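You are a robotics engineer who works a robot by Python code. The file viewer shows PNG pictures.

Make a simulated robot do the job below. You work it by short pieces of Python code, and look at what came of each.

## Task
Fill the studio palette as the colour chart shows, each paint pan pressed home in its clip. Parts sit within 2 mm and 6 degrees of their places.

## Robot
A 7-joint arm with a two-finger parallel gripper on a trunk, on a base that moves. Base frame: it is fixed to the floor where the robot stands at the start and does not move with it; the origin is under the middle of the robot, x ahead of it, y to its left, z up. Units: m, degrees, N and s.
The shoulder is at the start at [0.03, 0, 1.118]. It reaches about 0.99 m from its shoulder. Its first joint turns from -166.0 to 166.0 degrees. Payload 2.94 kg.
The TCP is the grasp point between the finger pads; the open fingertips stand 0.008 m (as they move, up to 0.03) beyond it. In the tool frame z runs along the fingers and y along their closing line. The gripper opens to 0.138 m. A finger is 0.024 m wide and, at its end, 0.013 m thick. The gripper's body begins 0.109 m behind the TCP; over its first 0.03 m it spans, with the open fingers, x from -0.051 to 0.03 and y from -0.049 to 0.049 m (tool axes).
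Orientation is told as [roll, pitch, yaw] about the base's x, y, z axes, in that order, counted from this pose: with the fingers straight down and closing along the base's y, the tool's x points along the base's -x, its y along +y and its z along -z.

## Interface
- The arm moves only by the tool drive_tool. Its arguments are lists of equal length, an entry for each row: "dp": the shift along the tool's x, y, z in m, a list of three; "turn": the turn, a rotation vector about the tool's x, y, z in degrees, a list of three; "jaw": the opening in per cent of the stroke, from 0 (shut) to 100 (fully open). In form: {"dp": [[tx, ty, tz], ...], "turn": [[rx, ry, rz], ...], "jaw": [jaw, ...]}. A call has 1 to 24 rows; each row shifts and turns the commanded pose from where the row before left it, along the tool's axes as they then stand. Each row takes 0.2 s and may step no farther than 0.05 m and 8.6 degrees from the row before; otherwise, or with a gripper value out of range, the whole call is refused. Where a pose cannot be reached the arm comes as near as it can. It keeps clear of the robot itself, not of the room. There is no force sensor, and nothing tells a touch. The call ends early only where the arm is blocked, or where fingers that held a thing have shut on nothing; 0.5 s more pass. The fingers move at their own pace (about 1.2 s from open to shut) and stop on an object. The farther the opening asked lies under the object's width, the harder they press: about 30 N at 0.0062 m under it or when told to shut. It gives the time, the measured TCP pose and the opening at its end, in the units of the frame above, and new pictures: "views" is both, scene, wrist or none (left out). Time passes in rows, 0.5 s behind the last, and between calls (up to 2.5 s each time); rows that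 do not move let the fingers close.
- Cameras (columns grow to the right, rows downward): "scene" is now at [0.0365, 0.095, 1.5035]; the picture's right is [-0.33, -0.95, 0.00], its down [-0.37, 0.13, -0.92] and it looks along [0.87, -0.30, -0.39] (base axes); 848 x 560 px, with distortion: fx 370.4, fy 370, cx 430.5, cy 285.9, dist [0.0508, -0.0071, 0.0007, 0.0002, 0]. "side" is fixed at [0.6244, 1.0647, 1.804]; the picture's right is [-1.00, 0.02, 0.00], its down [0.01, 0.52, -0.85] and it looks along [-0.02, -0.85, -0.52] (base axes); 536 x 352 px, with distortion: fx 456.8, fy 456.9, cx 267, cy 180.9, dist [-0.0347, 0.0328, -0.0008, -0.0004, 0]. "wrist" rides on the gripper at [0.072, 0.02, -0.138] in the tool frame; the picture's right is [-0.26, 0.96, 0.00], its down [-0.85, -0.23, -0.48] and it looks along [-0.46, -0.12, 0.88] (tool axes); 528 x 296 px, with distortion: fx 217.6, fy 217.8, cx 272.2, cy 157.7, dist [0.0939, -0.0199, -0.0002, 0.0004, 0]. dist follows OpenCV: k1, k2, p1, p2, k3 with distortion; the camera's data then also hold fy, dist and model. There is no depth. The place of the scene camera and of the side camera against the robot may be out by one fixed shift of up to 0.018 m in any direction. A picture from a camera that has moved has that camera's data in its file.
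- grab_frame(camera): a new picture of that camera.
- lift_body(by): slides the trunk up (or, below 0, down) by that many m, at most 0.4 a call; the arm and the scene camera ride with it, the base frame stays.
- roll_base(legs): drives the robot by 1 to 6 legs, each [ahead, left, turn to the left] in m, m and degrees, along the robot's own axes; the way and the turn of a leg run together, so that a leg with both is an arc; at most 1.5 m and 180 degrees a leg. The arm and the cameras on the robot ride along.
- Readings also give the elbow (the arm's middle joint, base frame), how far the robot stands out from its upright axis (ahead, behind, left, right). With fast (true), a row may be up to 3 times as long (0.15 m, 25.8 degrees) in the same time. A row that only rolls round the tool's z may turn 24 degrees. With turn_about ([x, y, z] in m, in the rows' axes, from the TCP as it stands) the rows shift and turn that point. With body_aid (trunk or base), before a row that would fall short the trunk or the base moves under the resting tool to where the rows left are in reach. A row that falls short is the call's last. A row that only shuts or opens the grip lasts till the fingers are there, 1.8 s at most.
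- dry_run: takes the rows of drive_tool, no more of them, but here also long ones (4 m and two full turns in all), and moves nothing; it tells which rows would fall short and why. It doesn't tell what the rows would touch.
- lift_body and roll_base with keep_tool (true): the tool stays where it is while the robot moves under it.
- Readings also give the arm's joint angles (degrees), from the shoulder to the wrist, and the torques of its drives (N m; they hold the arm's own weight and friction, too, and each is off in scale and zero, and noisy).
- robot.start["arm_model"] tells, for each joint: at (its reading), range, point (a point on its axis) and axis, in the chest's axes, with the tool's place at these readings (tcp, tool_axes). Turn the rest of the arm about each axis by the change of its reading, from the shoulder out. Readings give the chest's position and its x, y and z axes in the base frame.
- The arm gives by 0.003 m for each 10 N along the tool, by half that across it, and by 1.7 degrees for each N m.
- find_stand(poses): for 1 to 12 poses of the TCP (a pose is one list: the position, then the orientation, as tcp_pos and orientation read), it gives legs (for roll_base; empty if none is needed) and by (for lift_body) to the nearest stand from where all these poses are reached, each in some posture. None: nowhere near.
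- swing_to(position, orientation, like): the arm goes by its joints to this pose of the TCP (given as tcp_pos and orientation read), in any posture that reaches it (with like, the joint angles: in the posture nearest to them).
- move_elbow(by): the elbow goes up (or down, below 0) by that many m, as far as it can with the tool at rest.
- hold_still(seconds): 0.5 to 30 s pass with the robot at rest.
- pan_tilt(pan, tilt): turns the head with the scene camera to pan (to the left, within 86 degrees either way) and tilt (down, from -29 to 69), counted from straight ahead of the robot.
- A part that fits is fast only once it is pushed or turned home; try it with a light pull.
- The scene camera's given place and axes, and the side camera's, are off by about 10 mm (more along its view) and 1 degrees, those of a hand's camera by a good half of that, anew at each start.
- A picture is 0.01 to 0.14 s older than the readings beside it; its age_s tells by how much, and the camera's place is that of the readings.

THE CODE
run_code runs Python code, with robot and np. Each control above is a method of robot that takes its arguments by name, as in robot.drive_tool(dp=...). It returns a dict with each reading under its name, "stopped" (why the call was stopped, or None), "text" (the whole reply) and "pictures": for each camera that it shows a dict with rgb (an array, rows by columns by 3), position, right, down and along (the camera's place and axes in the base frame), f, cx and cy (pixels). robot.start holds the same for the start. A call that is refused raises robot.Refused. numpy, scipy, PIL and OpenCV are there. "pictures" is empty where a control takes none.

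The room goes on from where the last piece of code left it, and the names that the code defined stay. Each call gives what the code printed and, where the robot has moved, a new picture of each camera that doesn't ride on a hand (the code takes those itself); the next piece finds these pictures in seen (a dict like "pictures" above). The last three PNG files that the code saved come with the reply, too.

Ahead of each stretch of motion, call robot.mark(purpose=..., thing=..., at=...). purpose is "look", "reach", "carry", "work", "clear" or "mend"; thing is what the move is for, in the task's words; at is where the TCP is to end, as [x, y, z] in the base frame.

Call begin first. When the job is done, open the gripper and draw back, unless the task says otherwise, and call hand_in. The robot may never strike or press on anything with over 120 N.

Request:
begin()

```text
The code runs in /workdir/runs/start0.
time_s: 0.0
tcp_pos: [0.1819, -0.2863, 1.15]
orientation: [0.0, 0.0, 0.1]
width: 0.1381
joint angles: [6.7, -14.2, -46.5, 113.8, -10.6, 76.3, -49.8]
joint torques: [0.05, -2.4, 1.56, -7.45, -0.09, -0.05, 0.08]
elbow: [-0.039, -0.0166, 1.4732]
trunk travel left (down, up): [-0.338, 0.115]
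robot x, y, heading: [-0.0016, 0.0018, -0.1]
stands out: [0.283, 0.283, 0.283, 0.38]
chest position: [-0.0, -0.0002, 1.1186]
chest axes: [[1.0, 0.0, 0.0], [0.0, 1.0, 0.0], [0.0, 0.0, 1.0]]
head pan, tilt: [-19.0, 22.7]
at 0 s; pictures: scene, side
```

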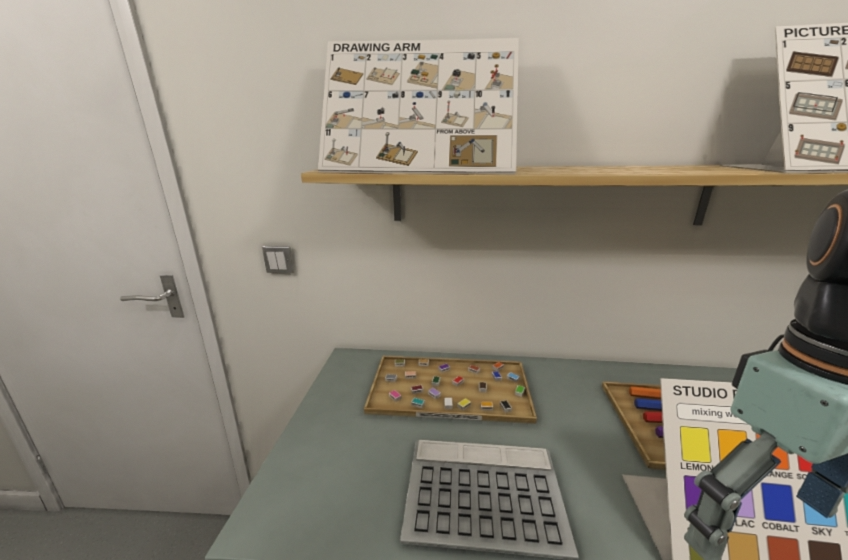

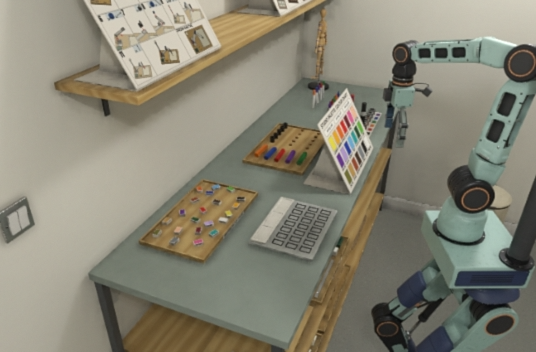

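```python
import cv2, json
from PIL import Image
s=robot.start
print(s.keys())
for k,v in s.items():
    if k not in('pictures',): print(k, v)
for k,p in s['pictures'].items():
    print(k,{a:(b if a!='rgb' else b.shape) for a,b in p.items()})
r=robot.grab_frame(camera='wrist')
print(r['text'])
p=r['pictures']['wrist']
print({a:(b if a!='rgb' else b.shape) for a,b in p.items()})
Image.fromarray(p['rgb']).resize((1056,592),Image.LANCZOS).save('w.png')
Image.fromarray(s['pictures']['side']['rgb']).resize((1608,1056),Image.LANCZOS).save('side.png')
```

```text
dict_keys(['stopped', 'text', 'time_s', 'tcp_pos', 'orientation', 'width', 'joint angles', 'joint torques', 'elbow', 'trunk travel left (down, up)', 'robot x, y, heading', 'stands out', 'chest position', 'chest axes', 'head pan, tilt', 'pictures', 'arm_model'])
stopped None
text time_s: 0.0
tcp_pos: [0.1819, -0.2863, 1.15]
orientation: [0.0, 0.0, 0.1]
width: 0.1381
joint angles: [6.7, -14.2, -46.5, 113.8, -10.6, 76.3, -49.8]
joint torques: [0.05, -2.4, 1.56, -7.45, -0.09, -0.05, 0.08]
elbow: [-0.039, -0.0166, 1.4732]
trunk travel left (down, up): [-0.338, 0.115]
robot x, y, heading: [-0.0016, 0.0018, -0.1]
stands out: [0.283, 0.283, 0.283, 0.38]
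chest position: [-0.0, -0.0002, 1.1186]
chest axes: [[1.0, 0.0, 0.0], [0.0, 1.0, 0.0], [0.0, 0.0, 1.0]]
head pan, tilt: [-19.0, 22.7]
time_s 0.0
tcp_pos [0.1819, -0.2863, 1.15]
orientation [0.0, 0.0, 0.1]
width 0.1381
joint angles [6.7, -14.2, -46.5, 113.8, -10.6, 76.3, -49.8]
joint torques [0.05, -2.4, 1.56, -7.45, -0.09, -0.05, 0.08]
elbow [-0.039, -0.0166, 1.4732]
trunk travel left (down, up) [-0.338, 0.115]
robot x, y, heading [-0.0016, 0.0018, -0.1]
stands out [0.283, 0.283, 0.283, 0.38]
chest position [-0.0, -0.0002, 1.1186]
chest axes [[1.0, 0.0, 0.0], [0.0, 1.0, 0.0], [0.0, 0.0, 1.0]]
head pan, tilt [-19.0, 22.7]
arm_model {'at': [6.74, -14.23, -46.45, 113.84, -10.57, 76.31, -49.77], 'range': [[-164.0, 164.0], [-84.0, 118.0], [-147.0, 147.0], [2.0, 147.0], [-164.0, 164.0], [-115.0, 115.0], [-172.0, 172.0]], 'point': [[0.03, 0.0, -0.14], [0.03, 0.0, 0.0], [0.0036, 0.0031, 0.1047], [-0.0381, -0.0169, 0.3547], [0.0325, -0.1101, 0.3609], [0.1818, -0.2867, 0.3045], [0.1818, -0.2867, 0.2345]], 'axis': [[0.0, 0.0, -1.0], [0.1174, 0.9931, 0.0], [-0.2441, 0.0289, 0.9693], [0.7786, 0.6017, 0.1782], [0.6274, -0.7418, -0.2368], [0.7635, 0.6458, 0.0], [-0.0001, 0.0001, -1.0]], 'slides': [False, False, False, False, False, False, False], 'tcp': [0.1818, -0.2866, 0.0325], 'tool_axes': [[-1.0, 0.0001, 0.0001], [0.0001, 1.0, 0.0001], [-0.0001, 0.0001, -1.0]]}
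scene {'position': array([0.0365, 0.095 , 1.5035]), 'right': array([-0.3251, -0.9457,  0.    ]), 'down': array([-0.3654,  0.1256, -0.9223]), 'along': array([ 0.8722, -0.2999, -0.3864]), 'f': 370.4, 'cx': 430.5, 'cy': 285.9, 'fy': 370.0, 'dist': array([ 0.0508, -0.0071,  0.0007,  0.0002,  0.    ]), 'model': 'radial', 'age_s': 0.09, 'rgb': (560, 848, 3)}
wrist {'position': array([ 0.1092, -0.267 ,  1.2904]), 'right': array([ 0.2629,  0.9648, -0.001 ]), 'down': array([ 0.8491, -0.2308,  0.4752]), 'along': array([ 0.4582, -0.1259, -0.8799]), 'f': 217.6, 'cx': 272.2, 'cy': 157.7, 'fy': 217.8, 'dist': array([ 0.0939, -0.0199, -0.0002,  0.0004,  0.    ]), 'model': 'radial', 'age_s': 0.074, 'rgb': (296, 528, 3)}
side {'position': array([0.6244, 1.0647, 1.804 ]), 'right': array([-0.9998,  0.0181,  0.    ]), 'down': array([ 0.0094,  0.5194, -0.8545]), 'along': array([-0.0154, -0.8543, -0.5195]), 'f': 456.8, 'cx': 267.0, 'cy': 180.9, 'fy': 456.9, 'dist': array([-0.0347,  0.0328, -0.0008, -0.0004,  0.    ]), 'model': 'radial', 'age_s': 0.08, 'rgb': (352, 536, 3)}
taken
{'position': array([ 0.1092, -0.267 ,  1.2904]), 'right': array([ 0.2629,  0.9648, -0.001 ]), 'down': array([ 0.8491, -0.2308,  0.4752]), 'along': array([ 0.4582, -0.1259, -0.8799]), 'f': 217.6, 'cx': 272.2, 'cy': 157.7, 'fy': 217.8, 'dist': array([ 0.0939, -0.0199, -0.0002,  0.0004,  0.    ]), 'model': 'radial', 'age_s': 0.074, 'rgb': (296, 528, 3)}
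at 0 s; pictures: w.png, side.png
```

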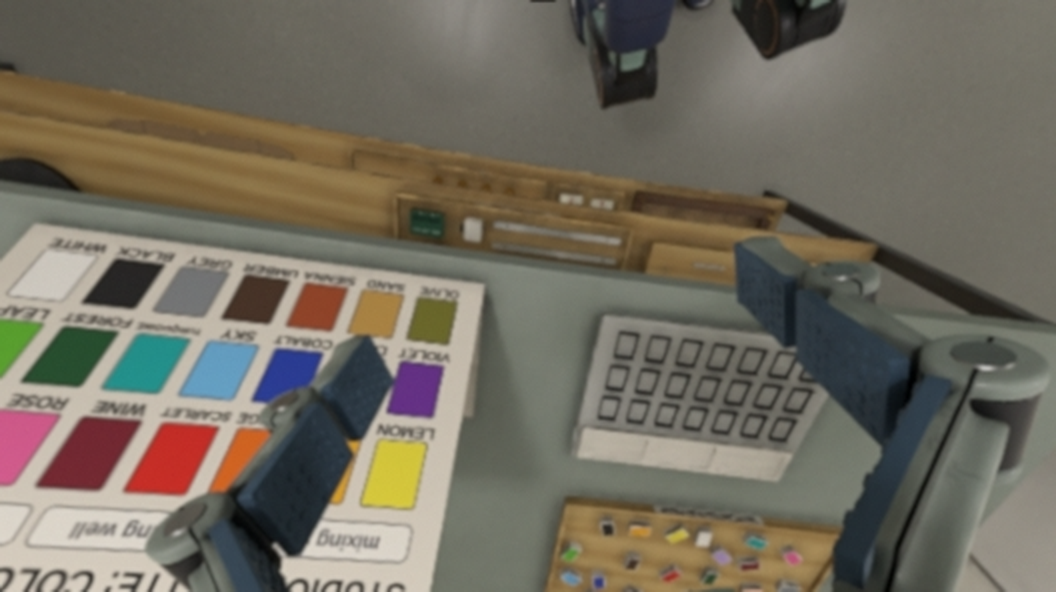

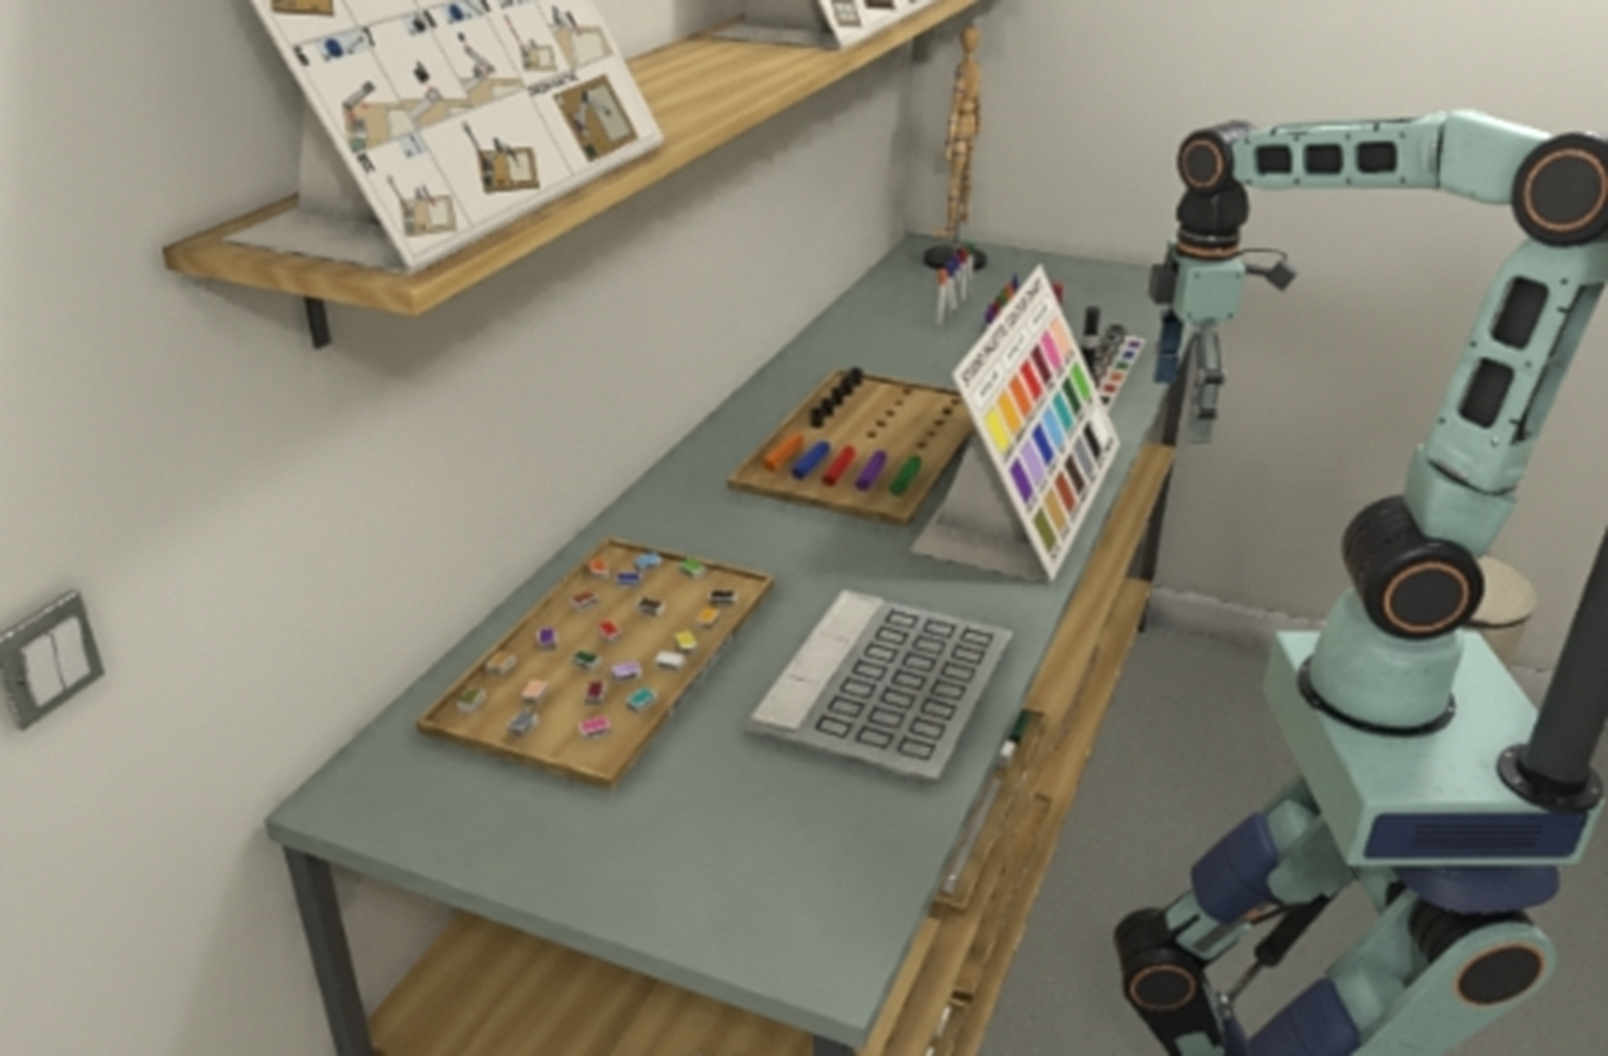

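```python
from scipy.spatial.transform import Rotation as Rot
from scipy.optimize import least_squares
np.set_printoptions(precision=4,suppress=True,linewidth=160)
def Kof(p): return np.array([[p['f'],0,p['cx']],[0,p['fy'],p['cy']],[0,0,1.]])
def Rof(p):
    R=np.stack([p['right'],p['down'],p['along']],1)
    u,_,vt=np.linalg.svd(R); return u@vt
def rays(p,uv):
    uv=np.array(uv,float).reshape(-1,1,2)
    n=cv2.undistortPointsIter(uv,Kof(p),np.array(p['dist']),None,None,(3,50,1e-9)).reshape(-1,2)
    d=np.c_[n,np.ones(len(n))]@Rof(p).T
    return d/np.linalg.norm(d,axis=1,keepdims=True)
def onz(p,uv,z):
    d=rays(p,uv); t=(z-p['position'][2])/d[:,2]
    return p['position']+d*t[:,None]
def proj(p,X):
    X=np.array(X,float).reshape(-1,3)
    c=(X-p['position'])@Rof(p)
    uv,_=cv2.projectPoints(c,np.zeros(3),np.zeros(3),Kof(p),np.array(p['dist']))
    return uv.reshape(-1,2)
def tri(obs):
    A=np.zeros((3,3));b=np.zeros(3);L=[]
    for p,uv in obs:
        d=rays(p,uv)[0];M=np.eye(3)-np.outer(d,d);A+=M;b+=M@p['position'];L.append((M,p['position']))
    X=np.linalg.solve(A,b)
    return X,[float(np.linalg.norm(M@(X-o))) for M,o in L]
def crop(p,box,sc,name,interp=Image.BICUBIC):
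    im=p['rgb'] if isinstance(p,dict) else p
    x0,y0,x1,y1=box
    Image.fromarray(np.clip(im,0,255).astype(np.uint8)[y0:y1,x0:x1]).resize(((x1-x0)*sc,(y1-y0)*sc),interp).save(name)
S0=s['pictures']['scene'];D0=s['pictures']['side'];W0=s['pictures']['wrist']
def d3(u,v): return ((u+.5)/3-.5,(v+.5)/3-.5)
def d2(u,v): return ((u+.5)/2-.5,(v+.5)/2-.5)
print('table corner',tri([(S0,(335,348)),(D0,d3(268,820))]))
print('pal FL',tri([(S0,(417,440)),(D0,d3(748,728)),(W0,d2(780,481))]))
print('pal FR',tri([(S0,(549,449)),(D0,d3(843,590)),(W0,d2(574,457))]))
print('pal NL',tri([(S0,(401,541)),(D0,d3(937,777))]))
print('pal NR',tri([(S0,(578,557)),(D0,d3(1012,630)),(W0,d2(603,315))]))
print('tray NR',tri([(S0,(538,420)),(D0,d3(773,575)),(W0,d2(565,498))]))
print('tray NL',tri([(S0,(364,409)),(D0,d3(612,780))]))
print('tray FL',tri([(S0,(382,356)),(D0,d3(418,722))]))
print('tray FR',tri([(S0,(523,363)),(D0,d3(609,538))]))
crop(S0,(340,340,600,560),5,'a.png')
```

```text
table corner (array([1.132 , 0.0449, 0.8546]), [0.012458317631962786, 0.012458317631962857])
pal FL (array([ 0.6577, -0.0894,  0.863 ]), [0.007787694390038209, 0.007652029650630897, 0.0003388895986720262])
pal FR (array([ 0.5418, -0.349 ,  0.8683]), [0.009581425246429314, 0.009535896845664162, 0.003332805049469845])
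pal NL (array([ 0.4595, -0.0011,  0.8655]), [0.010670978843124611, 0.01067097884312454])
pal NR (array([ 0.3448, -0.2656,  0.8646]), [0.00974648506435457, 0.008382648161429748, 0.001660714890109063])
tray NR (array([ 0.6269, -0.3825,  0.8636]), [0.00938908393494639, 0.014766487361405364, 0.005863971993135066])
tray NL (array([0.7921, 0.0062, 0.8711]), [0.011026300212914657, 0.011026300212914822])
tray FL (array([ 1.0086, -0.0855,  0.8725]), [0.012726806089194947, 0.012726806089195127])
tray FR (array([ 0.8472, -0.4833,  0.862 ]), [0.011249858505429514, 0.011249858505429583])
at 0 s; pictures: a.png
```

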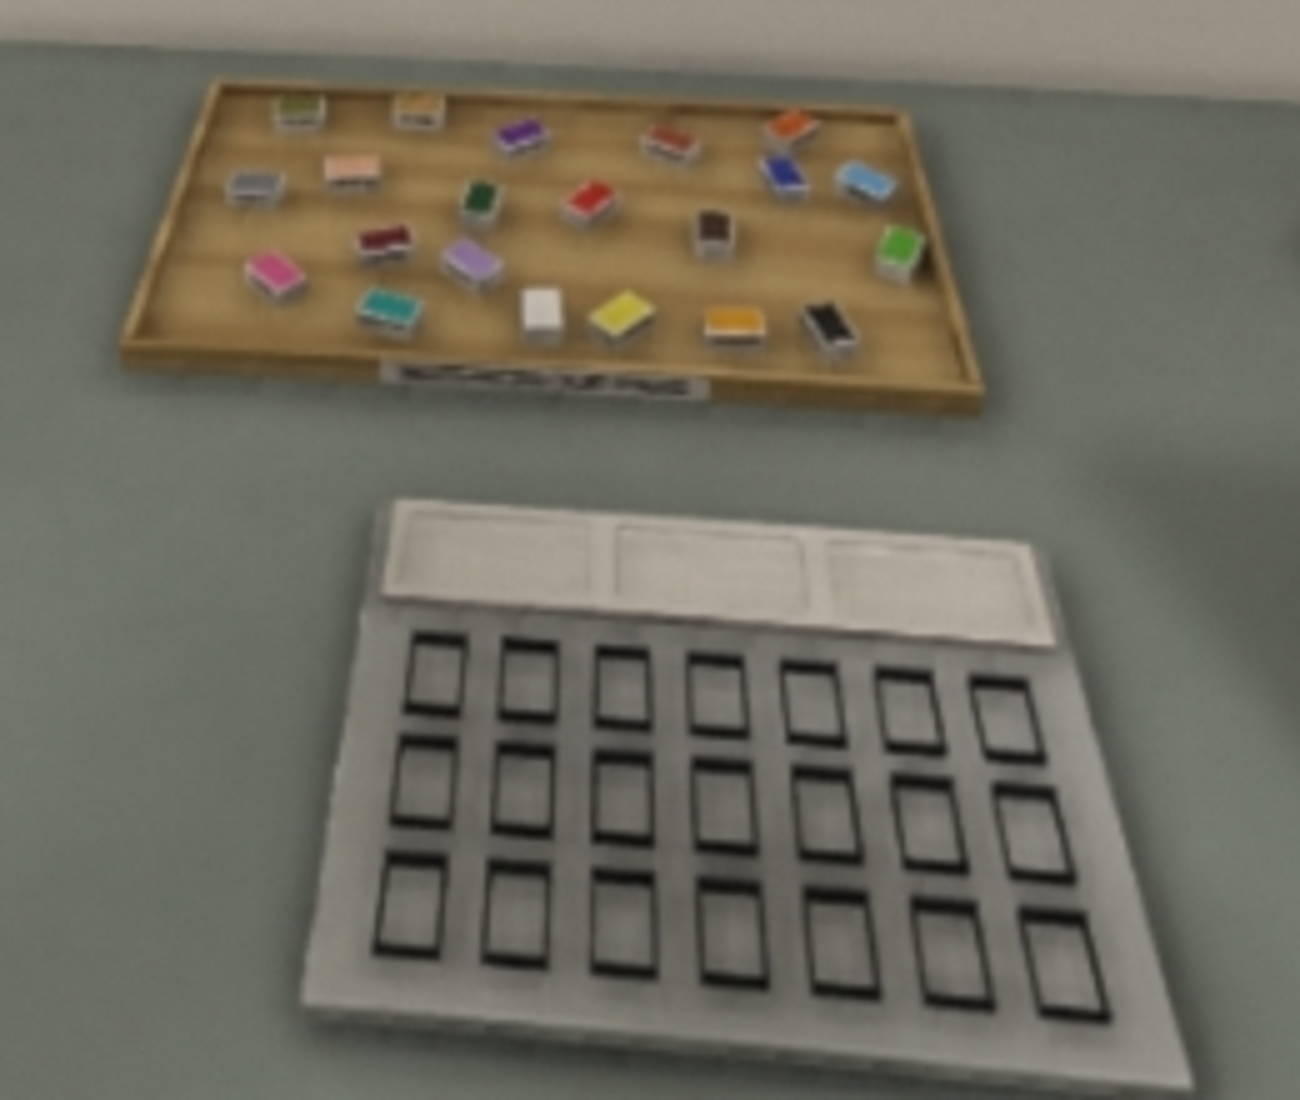

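```python
th=np.radians(-23.5)
U=np.array([np.cos(th),np.sin(th),0]);V=np.array([-np.sin(th),np.cos(th),0])
def uvz(X): X=np.array(X).reshape(-1,3); return np.c_[X@U,X@V,X[:,2]]
print('edge wrist',uvz(onz(W0,[d2(0,182),d2(400,240),d2(640,272),d2(1040,324)],0.855)))
print('edge side',uvz(onz(D0,[d3(865,1030),d3(1030,690),d3(1160,430),d3(268,820),d3(905,235)],0.855)))
print('shelf',uvz(tri([(S0,(302,174)),(D0,d3(415,290))])[0]),uvz(tri([(S0,(318,170)),(D0,d3(410,266))])[0]))
print('chart TL',uvz(tri([(S0,(661,378)),(D0,d3(955,374))])[0]),'BL',uvz(tri([(W0,d2(485,283)),(D0,d3(1052,577))])[0]))
def c5(u,v): return (340+(u+.5)/5-.5,340+(v+.5)/5-.5)
pix0=dict(olive=(300,105),sand=(419,103),violet=(521,131),sienna=(671,138),orange=(791,125),cobalt=(784,171),sky=(867,178),grey=(256,181),peach=(352,166),forest=(481,197),scarlet=(591,198),umber=(714,226),leaf=(901,246),wine=(385,238),lilac=(472,258),rose=(275,271),turq=(392,306),white=(542,307),lemon=(622,312),amber=(735,320),black=(829,321))
P0={k:onz(S0,[c5(*v)],0.872)[0] for k,v in pix0.items()}
for k,v in P0.items(): print(k,v,uvz(v))
for k in ['olive','orange','sienna','lemon']:
    print(k,robot.find_stand(poses=[list(P0[k])+[0,0,-23.5],[0.45,-0.15,0.87,0,0,-23.5]])['text'])
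crop(W0,(150,0,528,296),4,'a.png')
```

```text
edge wrist [[ 0.3744 -0.6762  0.855 ]
 [ 0.3732 -0.3282  0.855 ]
 [ 0.3718 -0.0748  0.855 ]
 [ 0.3734  0.353   0.855 ]]
edge side [[ 0.3934  0.4928  0.855 ]
 [ 0.3831 -0.0205  0.855 ]
 [ 0.3617 -0.7417  0.855 ]
 [ 1.036   0.4822  0.855 ]
 [ 1.0242 -1.4656  0.855 ]]
shelf [[0.7904 0.4336 1.4245]] [[0.8135 0.407  1.4311]]
chart TL [[ 0.5553 -0.2456  1.1173]] BL [[ 0.4075 -0.238   0.8688]]
olive [ 0.948  -0.1212  0.872 ] [[0.9177 0.2668 0.872 ]]
sand [ 0.9268 -0.1887  0.872 ] [[0.9252 0.1965 0.872 ]]
violet [ 0.8805 -0.2361  0.872 ] [[0.9016 0.1346 0.872 ]]
sienna [ 0.8462 -0.3156  0.872 ] [[0.9019 0.048  0.872 ]]
orange [ 0.8355 -0.3874  0.872 ] [[ 0.9207 -0.0221  0.872 ]]
cobalt [ 0.7974 -0.3622  0.872 ] [[ 0.8757 -0.0142  0.872 ]]
sky [ 0.777  -0.4029  0.872 ] [[ 0.8733 -0.0597  0.872 ]]
grey [ 0.8844 -0.0795  0.872 ] [[0.8428 0.2797 0.872 ]]
peach [ 0.8801 -0.1339  0.872 ] [[0.8605 0.2282 0.872 ]]
forest [ 0.8299 -0.1932  0.872 ] [[0.8381 0.1538 0.872 ]]
scarlet [ 0.8095 -0.2501  0.872 ] [[0.8421 0.0935 0.872 ]]
umber [ 0.766  -0.3032  0.872 ] [[0.8234 0.0274 0.872 ]]
leaf [ 0.7198 -0.3893  0.872 ] [[ 0.8153 -0.07    0.872 ]]
wine [ 0.8135 -0.133   0.872 ] [[0.799  0.2024 0.872 ]]
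lilac [ 0.783  -0.1713  0.872 ] [[0.7864 0.1551 0.872 ]]
rose [ 0.8067 -0.0713  0.872 ] [[0.7682 0.2563 0.872 ]]
turq [ 0.7612 -0.1207  0.872 ] [[0.7462 0.1928 0.872 ]]
white [ 0.7359 -0.1921  0.872 ] [[0.7514 0.1172 0.872 ]]
lemon [ 0.7195 -0.2289  0.872 ] [[0.751 0.077 0.872]]
amber [ 0.696 -0.28   0.872] [[0.7499 0.0208 0.872 ]]
black [ 0.6805 -0.3241  0.872 ] [[ 0.7533 -0.0258  0.872 ]]
olive legs: None
by: None
orange legs: None
by: None
sienna legs: None
by: None
lemon legs: [[0.075, -0.075, 0.0]]
by: 0.0
at 0 s; pictures: scene, side, a.png
```

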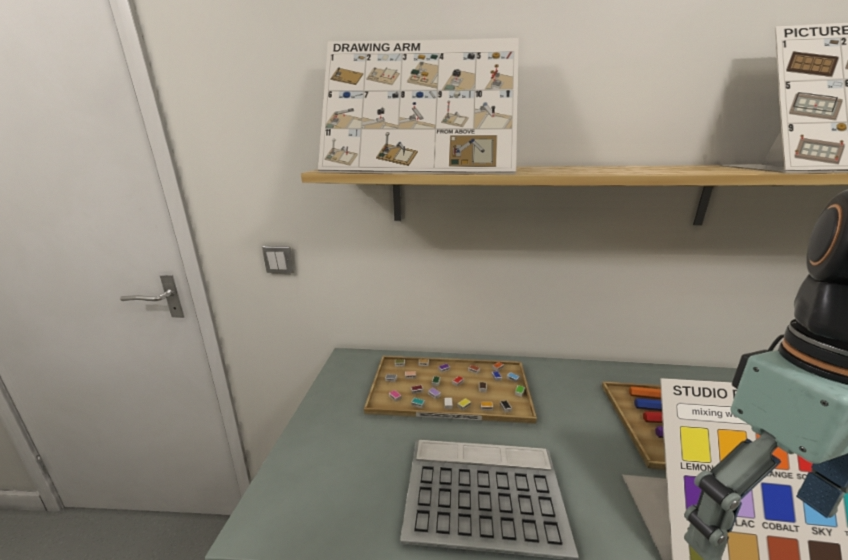

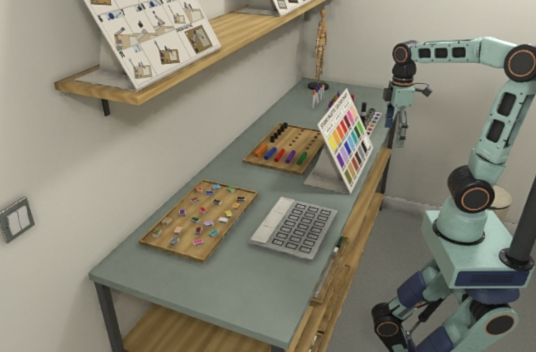

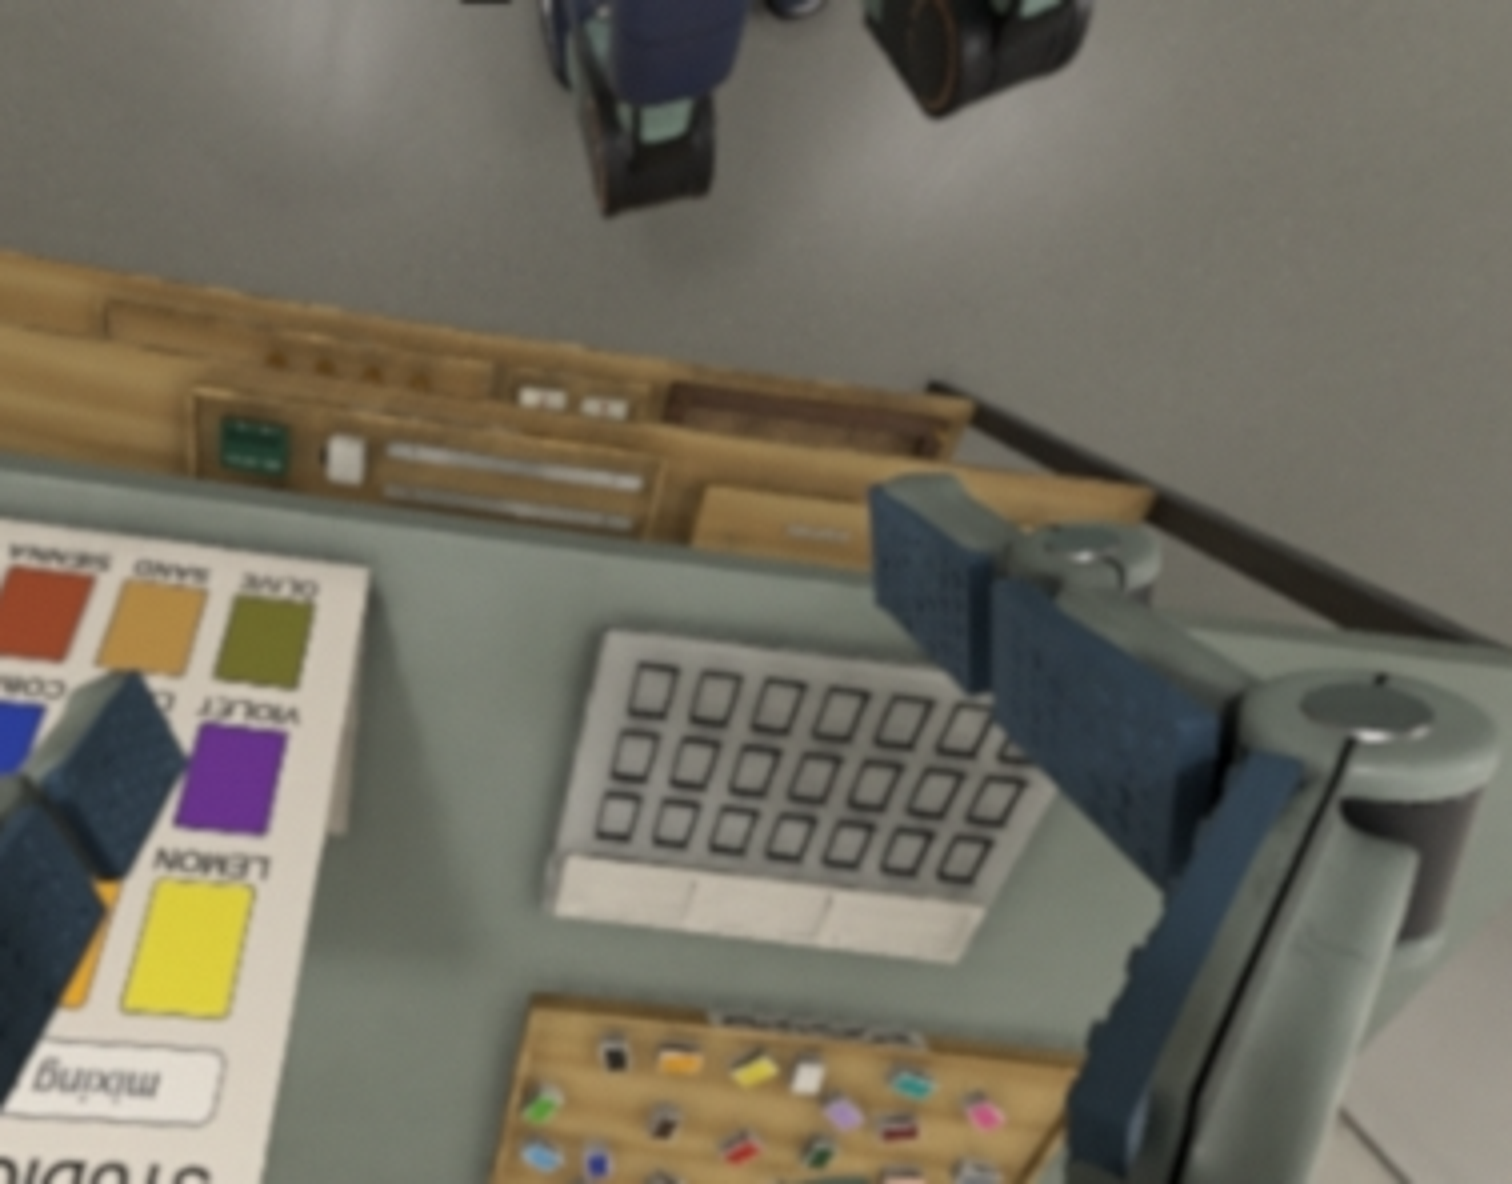

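```python
for u in [0.74,0.78,0.80,0.82,0.84,0.86,0.88,0.92]:
    X=U*u+V*0.1+[0,0,0.87]
    r=robot.find_stand(poses=[list(X)+[0,0,-23.5]])
    print(u,r['legs'],r['by'])
def w4(u,v): return (150+(u+.5)/4-.5,(v+.5)/4-.5)
f=onz(W0,[w4(932,383)],0.0);print('foot',uvz(f))
for nm,px in [('low',(972,403)),('mid',(1153,490))]:
    for z in [0.1,0.15,0.2,0.25,0.45,0.5,0.55,0.6]:
        print(nm,z,uvz(onz(W0,[w4(*px)],z)))
print('knee',tri([(W0,w4(935,118)),(D0,d3(1115,985))]),tri([(W0,w4(610,215)),(D0,d3(1115,985))]))
```

```text
0.74 [[0.075, -0.075, 0.0]] 0.0
0.78 [[0.075, -0.075, 0.0]] 0.0
0.8 None None
0.82 None None
0.84 None None
0.86 None None
0.88 None None
0.92 None None
foot [[0.4072 0.4616 0.    ]]
low 0.1 [[0.41   0.4712 0.1   ]]
low 0.15 [[0.4015 0.443  0.15  ]]
low 0.2 [[0.3929 0.4147 0.2   ]]
low 0.25 [[0.3844 0.3865 0.25  ]]
low 0.45 [[0.3502 0.2735 0.45  ]]
low 0.5 [[0.3417 0.2452 0.5   ]]
low 0.55 [[0.3331 0.217  0.55  ]]
low 0.6 [[0.3246 0.1887 0.6   ]]
mid 0.1 [[0.4935 0.7553 0.1   ]]
mid 0.15 [[0.4815 0.7152 0.15  ]]
mid 0.2 [[0.4694 0.675  0.2   ]]
mid 0.25 [[0.4574 0.6348 0.25  ]]
mid 0.45 [[0.4092 0.4741 0.45  ]]
mid 0.5 [[0.3971 0.4339 0.5   ]]
mid 0.55 [[0.3851 0.3937 0.55  ]]
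mid 0.6 [[0.373  0.3535 0.6   ]]
knee (array([0.2128, 0.0187, 0.5709]), [0.03805637921503773, 0.038056379215037746]) (array([ 0.1877, -0.1717,  0.3615]), [0.002040247921006329, 0.002040247921006361])
at 0 s; pictures: scene, side
```

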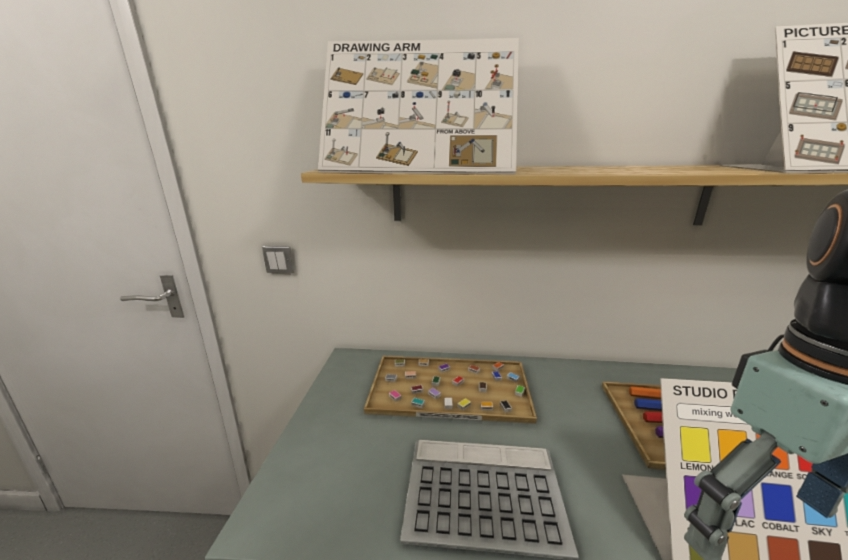

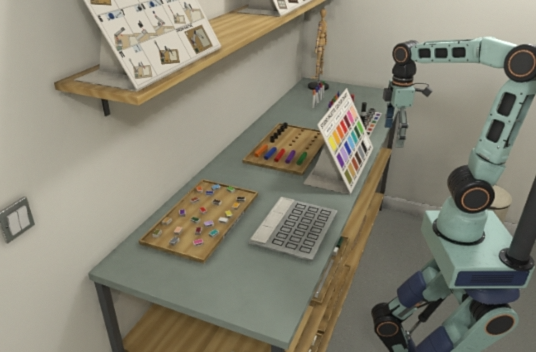

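```python
AM=s['arm_model'];q0=np.array(AM['at']);PT=np.array(AM['point']);AX=np.array(AM['axis']);AX/=np.linalg.norm(AX,axis=1,keepdims=True);RG=np.array(AM['range'])
def fk(q,pts=False):
    R=np.eye(3);t=np.zeros(3);out=[]
    for i in range(7):
        out.append(R@PT[i]+t)
        Ri=Rot.from_rotvec(AX[i]*np.radians(q[i]-q0[i])).as_matrix()
        t=R@(PT[i]-Ri@PT[i])+t;R=R@Ri
    p=R@np.array(AM['tcp'])+t;Rt=R@np.array(AM['tool_axes']).T
    return (p,Rt,np.array(out)) if pts else (p,Rt)
for e in [2,5,10,15,20,30,40]:
    p,R,o=fk([0,90,0,e,0,0,0],True);print(e,np.linalg.norm(o[5]-o[1]),np.linalg.norm(p-o[5]))
print(fk([0,0,0,0,0,0,0],True))
# rectified top view of tray
def topview(p,z,u0,u1,v0,v1,res=0.0005):
    uu=np.arange(u1,u0,-res);vv=np.arange(v1,v0,-res)
    G=uu[:,None,None]*U+vv[None,:,None]*V+np.array([0,0,z])
    px=proj(p,G.reshape(-1,3)).reshape(len(uu),len(vv),2).astype(np.float32)
    return cv2.remap(p['rgb'],px[...,0],px[...,1],cv2.INTER_CUBIC)
Image.fromarray(topview(S0,0.872,0.69,0.98,-0.13,0.35,0.0004)).save('a.png')
```

```text
2 0.7110311992846038 0.272000020890326
5 0.7122538693150592 0.2720000208903258
10 0.713206837906861 0.2720000208903259
15 0.712802438853617 0.27200002089032577
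20 0.7110414423988385 0.27200002089032566
30 0.7034656512725875 0.2720000208903259
40 0.6905371556421745 0.27200002089032566
(array([0.0299, 0.    , 0.9819]), array([[ 1.    ,  0.    , -0.0001],
       [-0.    ,  1.    , -0.    ],
       [ 0.0001,  0.    ,  1.    ]]), array([[ 0.03  ,  0.    , -0.14  ],
       [ 0.03  ,  0.    ,  0.    ],
       [ 0.03  , -0.    ,  0.108 ],
       [ 0.0642,  0.    ,  0.36  ],
       [ 0.0299,  0.    ,  0.4719],
       [ 0.0299, -0.    ,  0.7099],
       [ 0.0299, -0.0001,  0.7799]]))
at 0 s; pictures: a.png
```

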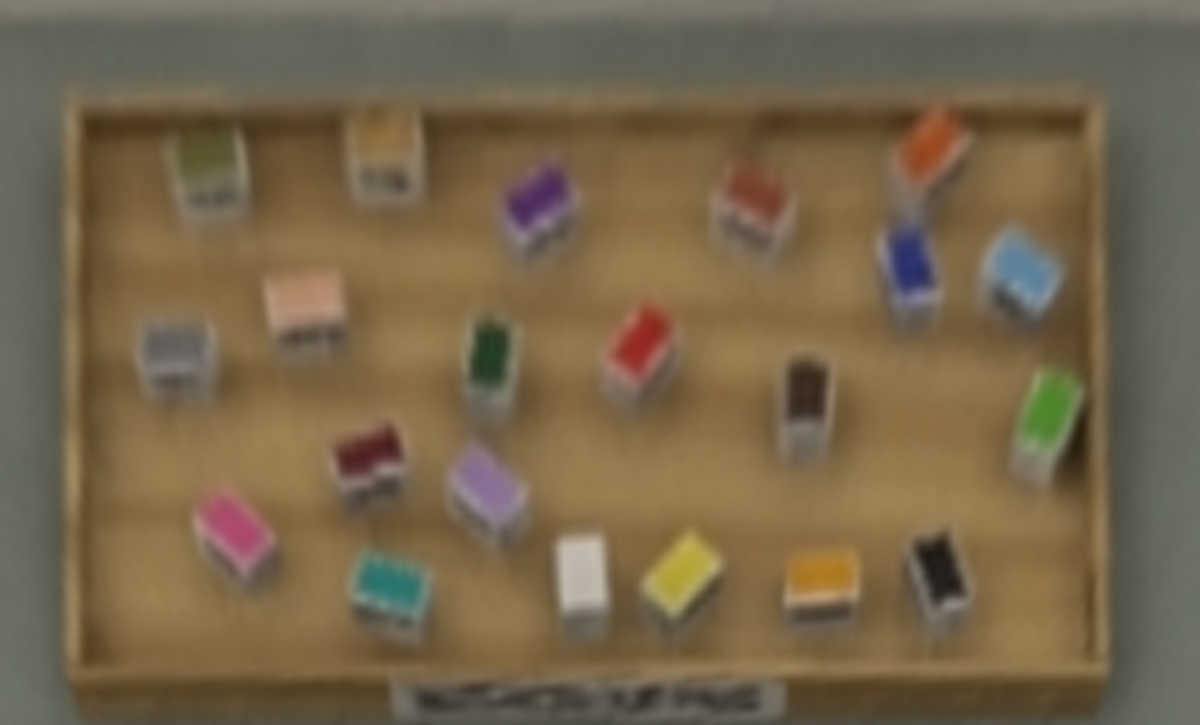

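```python
e=uvz(onz(W0,[w4(0,250),w4(500,332),w4(972,403)],0.11));print(e)
e2=uvz(onz(W0,[w4(0,325),w4(700,432),w4(1153,490)],0.45));print(e2)
assert e[:,0].min()>0.398
tgt=(0.103*U+0.09*V)[:2]
h=th/2;al=np.array([[np.cos(h),np.sin(h)],[-np.sin(h),np.cos(h)]])@tgt/(np.sin(h)/h)
robot.mark(purpose='reach',thing='paint pans',at=list((0.103+0.182)*U+(0.09-0.286)*V+[0,0,1.15]))
r=robot.roll_base(legs=[[float(al[0]),float(al[1]),-23.5]]);print(r['text'])
robot.mark(purpose='look',thing='studio palette, paint pans and colour chart',at=r['tcp_pos'])
r=robot.pan_tilt(pan=-15,tilt=47);print(r['text'])
last=r
S1=r['pictures']['scene']
W1=robot.grab_frame(camera='wrist')['pictures']['wrist']
Image.fromarray(W1['rgb'][::-1,::-1]).resize((1584,888),Image.BICUBIC).save('w.png')
```

```text
[[ 0.4042 -0.7726  0.11  ]
 [ 0.4014 -0.1618  0.11  ]
 [ 0.4083  0.4656  0.11  ]]
[[ 0.4099 -0.6167  0.45  ]
 [ 0.409   0.032   0.45  ]
 [ 0.4092  0.4741  0.45  ]]
time_s: 1.8
tcp_pos: [0.1796, -0.2938, 1.1503]
orientation: [0.1, 0.0, -23.7]
width: 0.1381
joint angles: [6.7, -14.2, -46.5, 113.8, -10.6, 76.3, -49.8]
joint torques: [-0.1, -2.4, 1.47, -7.57, -0.07, -0.03, 0.08]
elbow: [0.0874, 0.0427, 1.4715]
trunk travel left (down, up): [-0.338, 0.115]
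robot x, y, heading: [0.1297, 0.0447, -23.5]
stands out: [0.283, 0.283, 0.283, 0.38]
chest position: [0.1293, 0.0425, 1.1187]
chest axes: [[0.9155, -0.4024, -0.0002], [0.4024, 0.9155, -0.0001], [0.0002, 0.0, 1.0]]
head pan, tilt: [-19.0, 22.7]
time_s: 2.8
tcp_pos: [0.1798, -0.2938, 1.1503]
orientation: [0.0, 0.0, -23.8]
width: 0.1381
joint angles: [6.7, -14.2, -46.5, 113.8, -10.6, 76.3, -49.8]
joint torques: [0.26, -2.38, 1.57, -7.32, -0.06, 0.01, 0.07]
elbow: [0.0884, 0.0439, 1.4709]
trunk travel left (down, up): [-0.338, 0.115]
robot x, y, heading: [0.1301, 0.0448, -23.6]
stands out: [0.283, 0.283, 0.283, 0.38]
chest position: [0.1296, 0.0426, 1.1187]
chest axes: [[0.9153, -0.4028, 0.0], [0.4028, 0.9153, 0.0], [0.0, 0.0, 1.0]]
head pan, tilt: [-19.0, 22.7]
cut short: leg 1
at 3 s; pictures: scene, side, w.png
```

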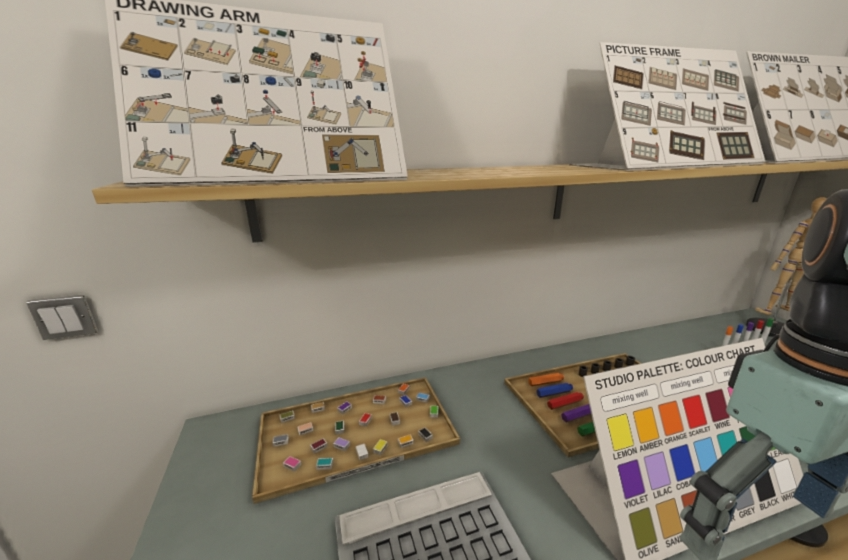

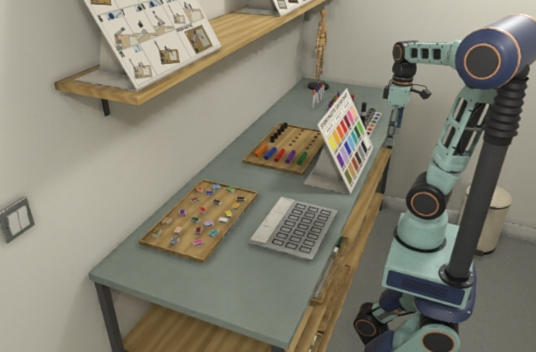

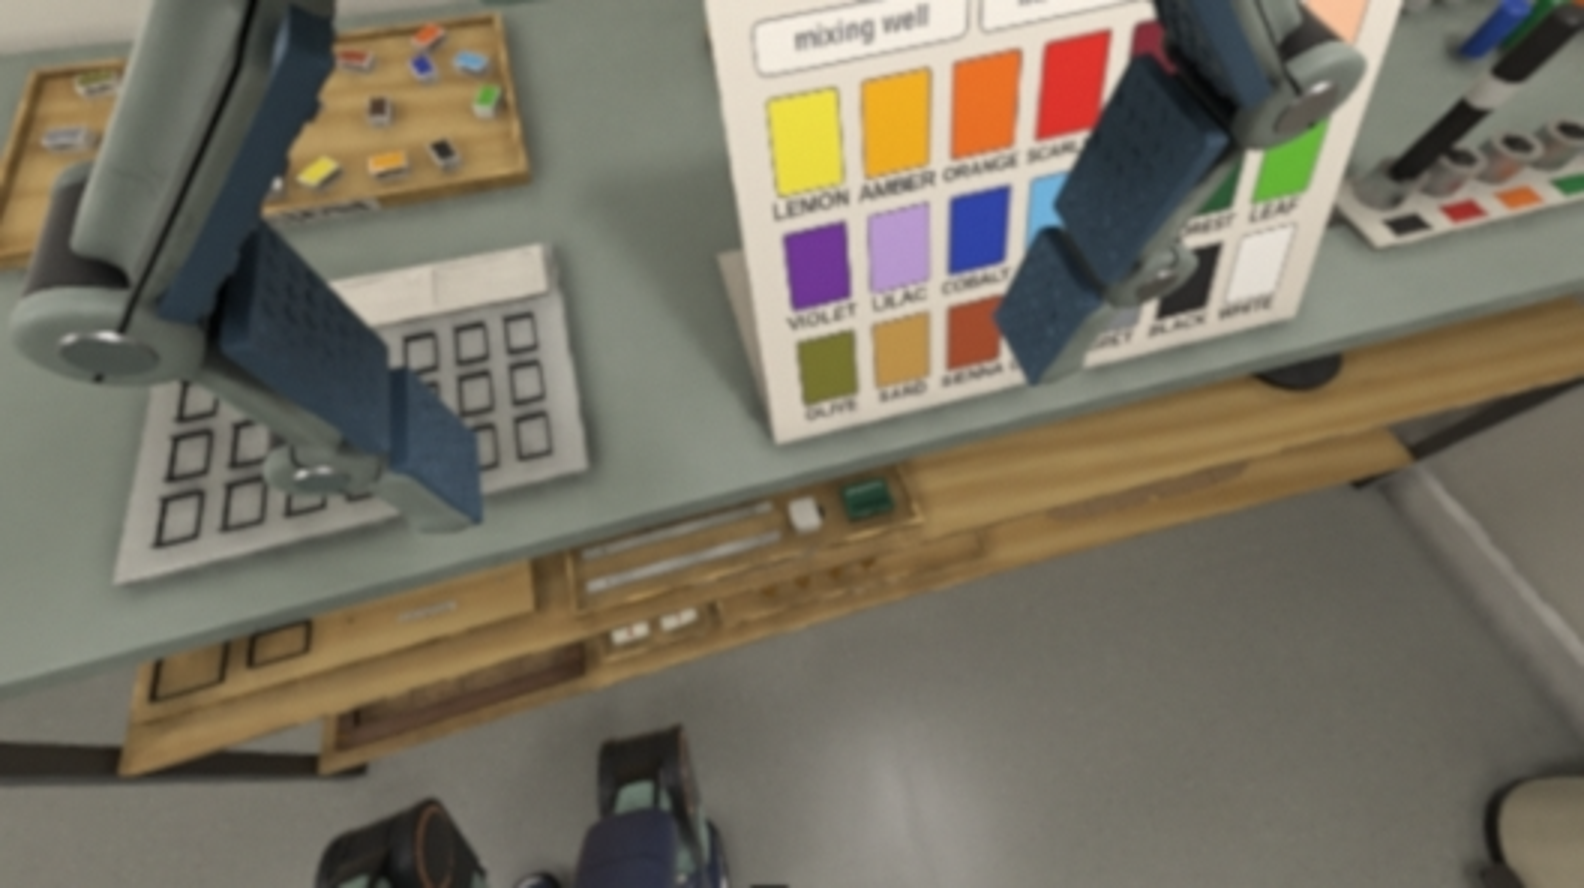

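```python
print(repr(r['stopped']),[k for k in r]);print(r.get('cut short'))
help(robot.pan_tilt)
```

```text
None ['stopped', 'text', 'time_s', 'tcp_pos', 'orientation', 'width', 'joint angles', 'joint torques', 'elbow', 'trunk travel left (down, up)', 'robot x, y, heading', 'stands out', 'chest position', 'chest axes', 'head pan, tilt', 'cut short', 'pictures']
leg 1
Help on function call in module __main__:

call(**given)
at 3 s; pictures: none, as the robot has not moved
```

```python
r=robot.pan_tilt(pan=-15,tilt=47);print(r['text'])
last=r
S2=r['pictures']['scene']
```

```text
time_s: 3.8
tcp_pos: [0.1798, -0.2938, 1.1503]
orientation: [0.0, 0.0, -23.8]
width: 0.1381
joint angles: [6.7, -14.2, -46.5, 113.8, -10.6, 76.3, -49.8]
joint torques: [0.0, -2.47, 1.59, -7.1, -0.09, -0.02, 0.07]
elbow: [0.0869, 0.0428, 1.4749]
trunk travel left (down, up): [-0.338, 0.115]
robot x, y, heading: [0.1301, 0.0448, -23.6]
stands out: [0.283, 0.283, 0.283, 0.38]
chest position: [0.1296, 0.0426, 1.1187]
chest axes: [[0.9153, -0.4028, 0.0], [0.4028, 0.9153, 0.0], [0.0, 0.0, 1.0]]
head pan, tilt: [-19.0, 22.7]
cut short: leg 1
at 4 s; pictures: scene, side
```

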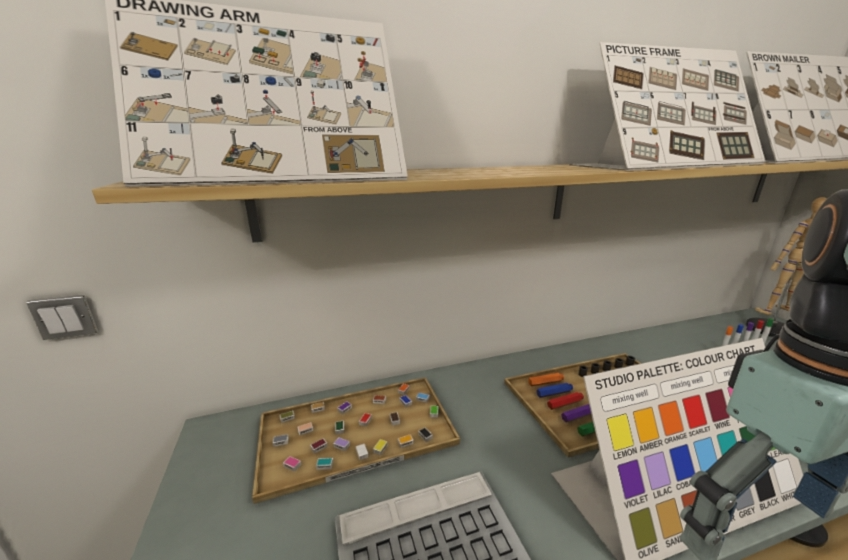

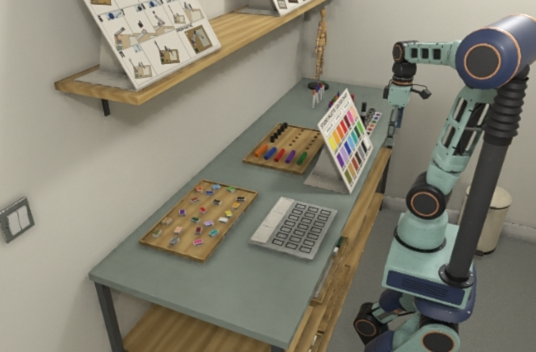

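```python
from scipy.spatial.transform import Slerp
R0=np.diag([-1.,1,-1]);Z=np.array([0,0,1.])
def Rrpy(o): return Rot.from_euler('xyz',o,degrees=True).as_matrix()@R0
def rpy(R): return Rot.from_matrix(R@R0).as_euler('xyz',degrees=True)
def Rtool(yaw,tilt=0.):  # tilt>0: fingers lean ahead (along the yaw direction)
    return Rrpy([0,-tilt,yaw])
def P(u,v,z): return u*U+v*V+z*Z
def pct(w): return float(np.clip(w/0.138*100,0,100))
ST=dict(p=np.array(last['tcp_pos']),R=Rrpy(last['orientation']),w=0.138)
LOG=[];VIEWS=[]
def addview(r,pic,tag):
    v=dict(tag=tag,pic=pic,p=np.array(r['tcp_pos']),R=Rrpy(r['orientation']),w=r['width'],cp=ST['p'].copy(),cR=ST['R'].copy(),q=np.array(r['joint angles']),tq=np.array(r['joint torques']))
    VIEWS.append(v);return v
v=addview(s,W0,'start');v['cp']=v['p'];v['cR']=v['R'];addview(last,W1,'stand')
def torows(poses):
    p,R=ST['p'],ST['R'];dp=[];tr=[];jw=[]
    for (p2,R2,w) in poses:
        dp.append([float(x) for x in R.T@(p2-p)]);tr.append([float(x) for x in Rot.from_matrix(R.T@R2).as_rotvec(degrees=True)]);jw.append(pct(w));p,R=p2,R2
    dp=[[0. if abs(x)<1e-9 else x for x in a] for a in dp];tr=[[0. if abs(x)<1e-7 else x for x in a] for a in tr]
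    return dict(dp=dp,turn=tr,jaw=jw)
def run(poses,tag='',views='wrist',quiet=False):
    global last
    r=robot.drive_tool(views=views,**torows(poses));last=r
    ST['p'],ST['R'],ST['w']=poses[-1][0].copy(),poses[-1][1].copy(),poses[-1][2]
    e=(np.array(r['tcp_pos'])-ST['p'])*1000;er=Rot.from_matrix(Rrpy(r['orientation'])@ST['R'].T).as_rotvec(degrees=True)
    std={'stopped','text','time_s','tcp_pos','orientation','width','joint angles','joint torques','elbow','trunk travel left (down, up)','robot x, y, heading','stands out','chest position','chest axes','head pan, tilt','pictures'}
    extra={k:r[k] for k in r if k not in std}
    if not quiet or r['stopped'] or extra: print(f"[{tag}] t={r['time_s']} n={len(poses)} tcp={r['tcp_pos']} err_mm={e.round(1)} err_deg={er.round(1)} w={r['width']} tq={r['joint torques']}",r['stopped'] or '',extra or '')
    LOG.append((tag,{k:r[k] for k in r if k!='pictures'},ST['p'].copy(),ST['R'].copy()))
    v=addview(r,r['pictures'].get('wrist'),tag);v['stopped']=r['stopped'] or (extra or None)
    return v
def curve(ctrl,R1,w1,step=0.046,ang=8.2,rwin=(0,1),wwin=(0,1),nmin=2,ramp=1.5):
    """Bezier from the commanded pose through control points; rows eased in and out"""
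    from math import comb
    C=np.array([ST['p']]+list(ctrl));n=len(C)-1;t=np.linspace(0,1,600)
    X=sum(comb(n,i)*((1-t)**(n-i)*t**i)[:,None]*C[i] for i in range(n+1))
    sl=np.r_[0,np.cumsum(np.linalg.norm(np.diff(X,axis=0),axis=1))];f=sl/sl[-1] if sl[-1]>1e-9 else t
    rv=Rot.from_matrix(R1@ST['R'].T).as_rotvec();A=np.degrees(np.linalg.norm(rv))
    g=np.clip((f-rwin[0])/(rwin[1]-rwin[0]),0,1)
    c=np.r_[0,np.cumsum(np.maximum(np.diff(sl)/step,np.diff(g)*A/ang)+1e-9)]
    N=max(nmin,int(np.ceil(c[-1]+ramp-0.3)))
    while True:
        k=np.arange(N)+.5;vel=np.minimum(1,np.minimum(k,N-k)/ramp);vel*=c[-1]/vel.sum()
        if vel.max()<=1.0:break
        N+=1
    cs=np.cumsum(vel);out=[]
    for x in cs:
        ff=np.interp(x,c,f);gg=np.interp(x,c,g);pp=np.array([np.interp(x,c,X[:,j]) for j in range(3)])
        ww=ST['w']+(w1-ST['w'])*np.clip((ff-wwin[0])/(wwin[1]-wwin[0]+1e-9),0,1)
        out.append((pp,Rot.from_rotvec(rv*gg).as_matrix()@ST['R'],ww))
    out[-1]=(np.array(C[-1]),R1,w1)
    return out
def show(v,name='w.png',sc=3):
    Image.fromarray(v['pic']['rgb'][::-1,::-1]).resize((528*sc,296*sc),Image.BICUBIC).save(name)
goal=P(0.555,0.045,1.0)
ps=curve([P(0.40,-0.03,1.10),goal],Rtool(-35),0.085)
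print(robot.dry_run(**torows(ps))['text'])
robot.mark(purpose='reach',thing='lemon paint pan',at=list(P0['lemon']+[0,0,0.022]))
v=run(ps,'over palette');print(last['text']);show(v)
```

```text
would fall short: row 1, 2, 3, 4, 5, 6 (row 1: the arm would meet the robot's body; short by 0.011 m and 0.0 degrees; another posture of the arm reaches the last pose; with body_aid the robot looks for a place from which the rows are in reach)
[over palette] t=4.3 n=11 tcp=[0.1826, -0.2912, 1.1492] err_mm=[-344.3 -111.2  149.2] err_deg=[-0.1  0.  11.3] w=0.1381 tq=[-0.05, -2.92, 1.76, -7.3, -0.11, 0.03, 0.05]  {'out of reach, approached as far as the arm can': "row 1 (row 1: the arm would meet the robot's body; short by 0.012 m and 0.0 degrees)", "joints allow a turn about the tool's z of": [230.0, 0.0]}
time_s: 4.3
tcp_pos: [0.1826, -0.2912, 1.1492]
orientation: [-0.1, 0.0, -23.7]
width: 0.1381
joint angles: [6.7, -14.2, -46.2, 114.1, -10.6, 76.1, -49.4]
joint torques: [-0.05, -2.92, 1.76, -7.3, -0.11, 0.03, 0.05]
elbow: [0.0875, 0.0441, 1.4723]
out of reach, approached as far as the arm can: row 1 (row 1: the arm would meet the robot's body; short by 0.012 m and 0.0 degrees)
joints allow a turn about the tool's z of: [230.0, 0.0]
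trunk travel left (down, up): [-0.338, 0.115]
robot x, y, heading: [0.1301, 0.0448, -23.6]
stands out: [0.283, 0.283, 0.283, 0.378]
chest position: [0.1297, 0.0426, 1.1187]
chest axes: [[0.9153, -0.4028, -0.0001], [0.4028, 0.9153, -0.0001], [0.0001, 0.0, 1.0]]
head pan, tilt: [-19.0, 22.7]
at 4 s; pictures: scene, side, w.png
```

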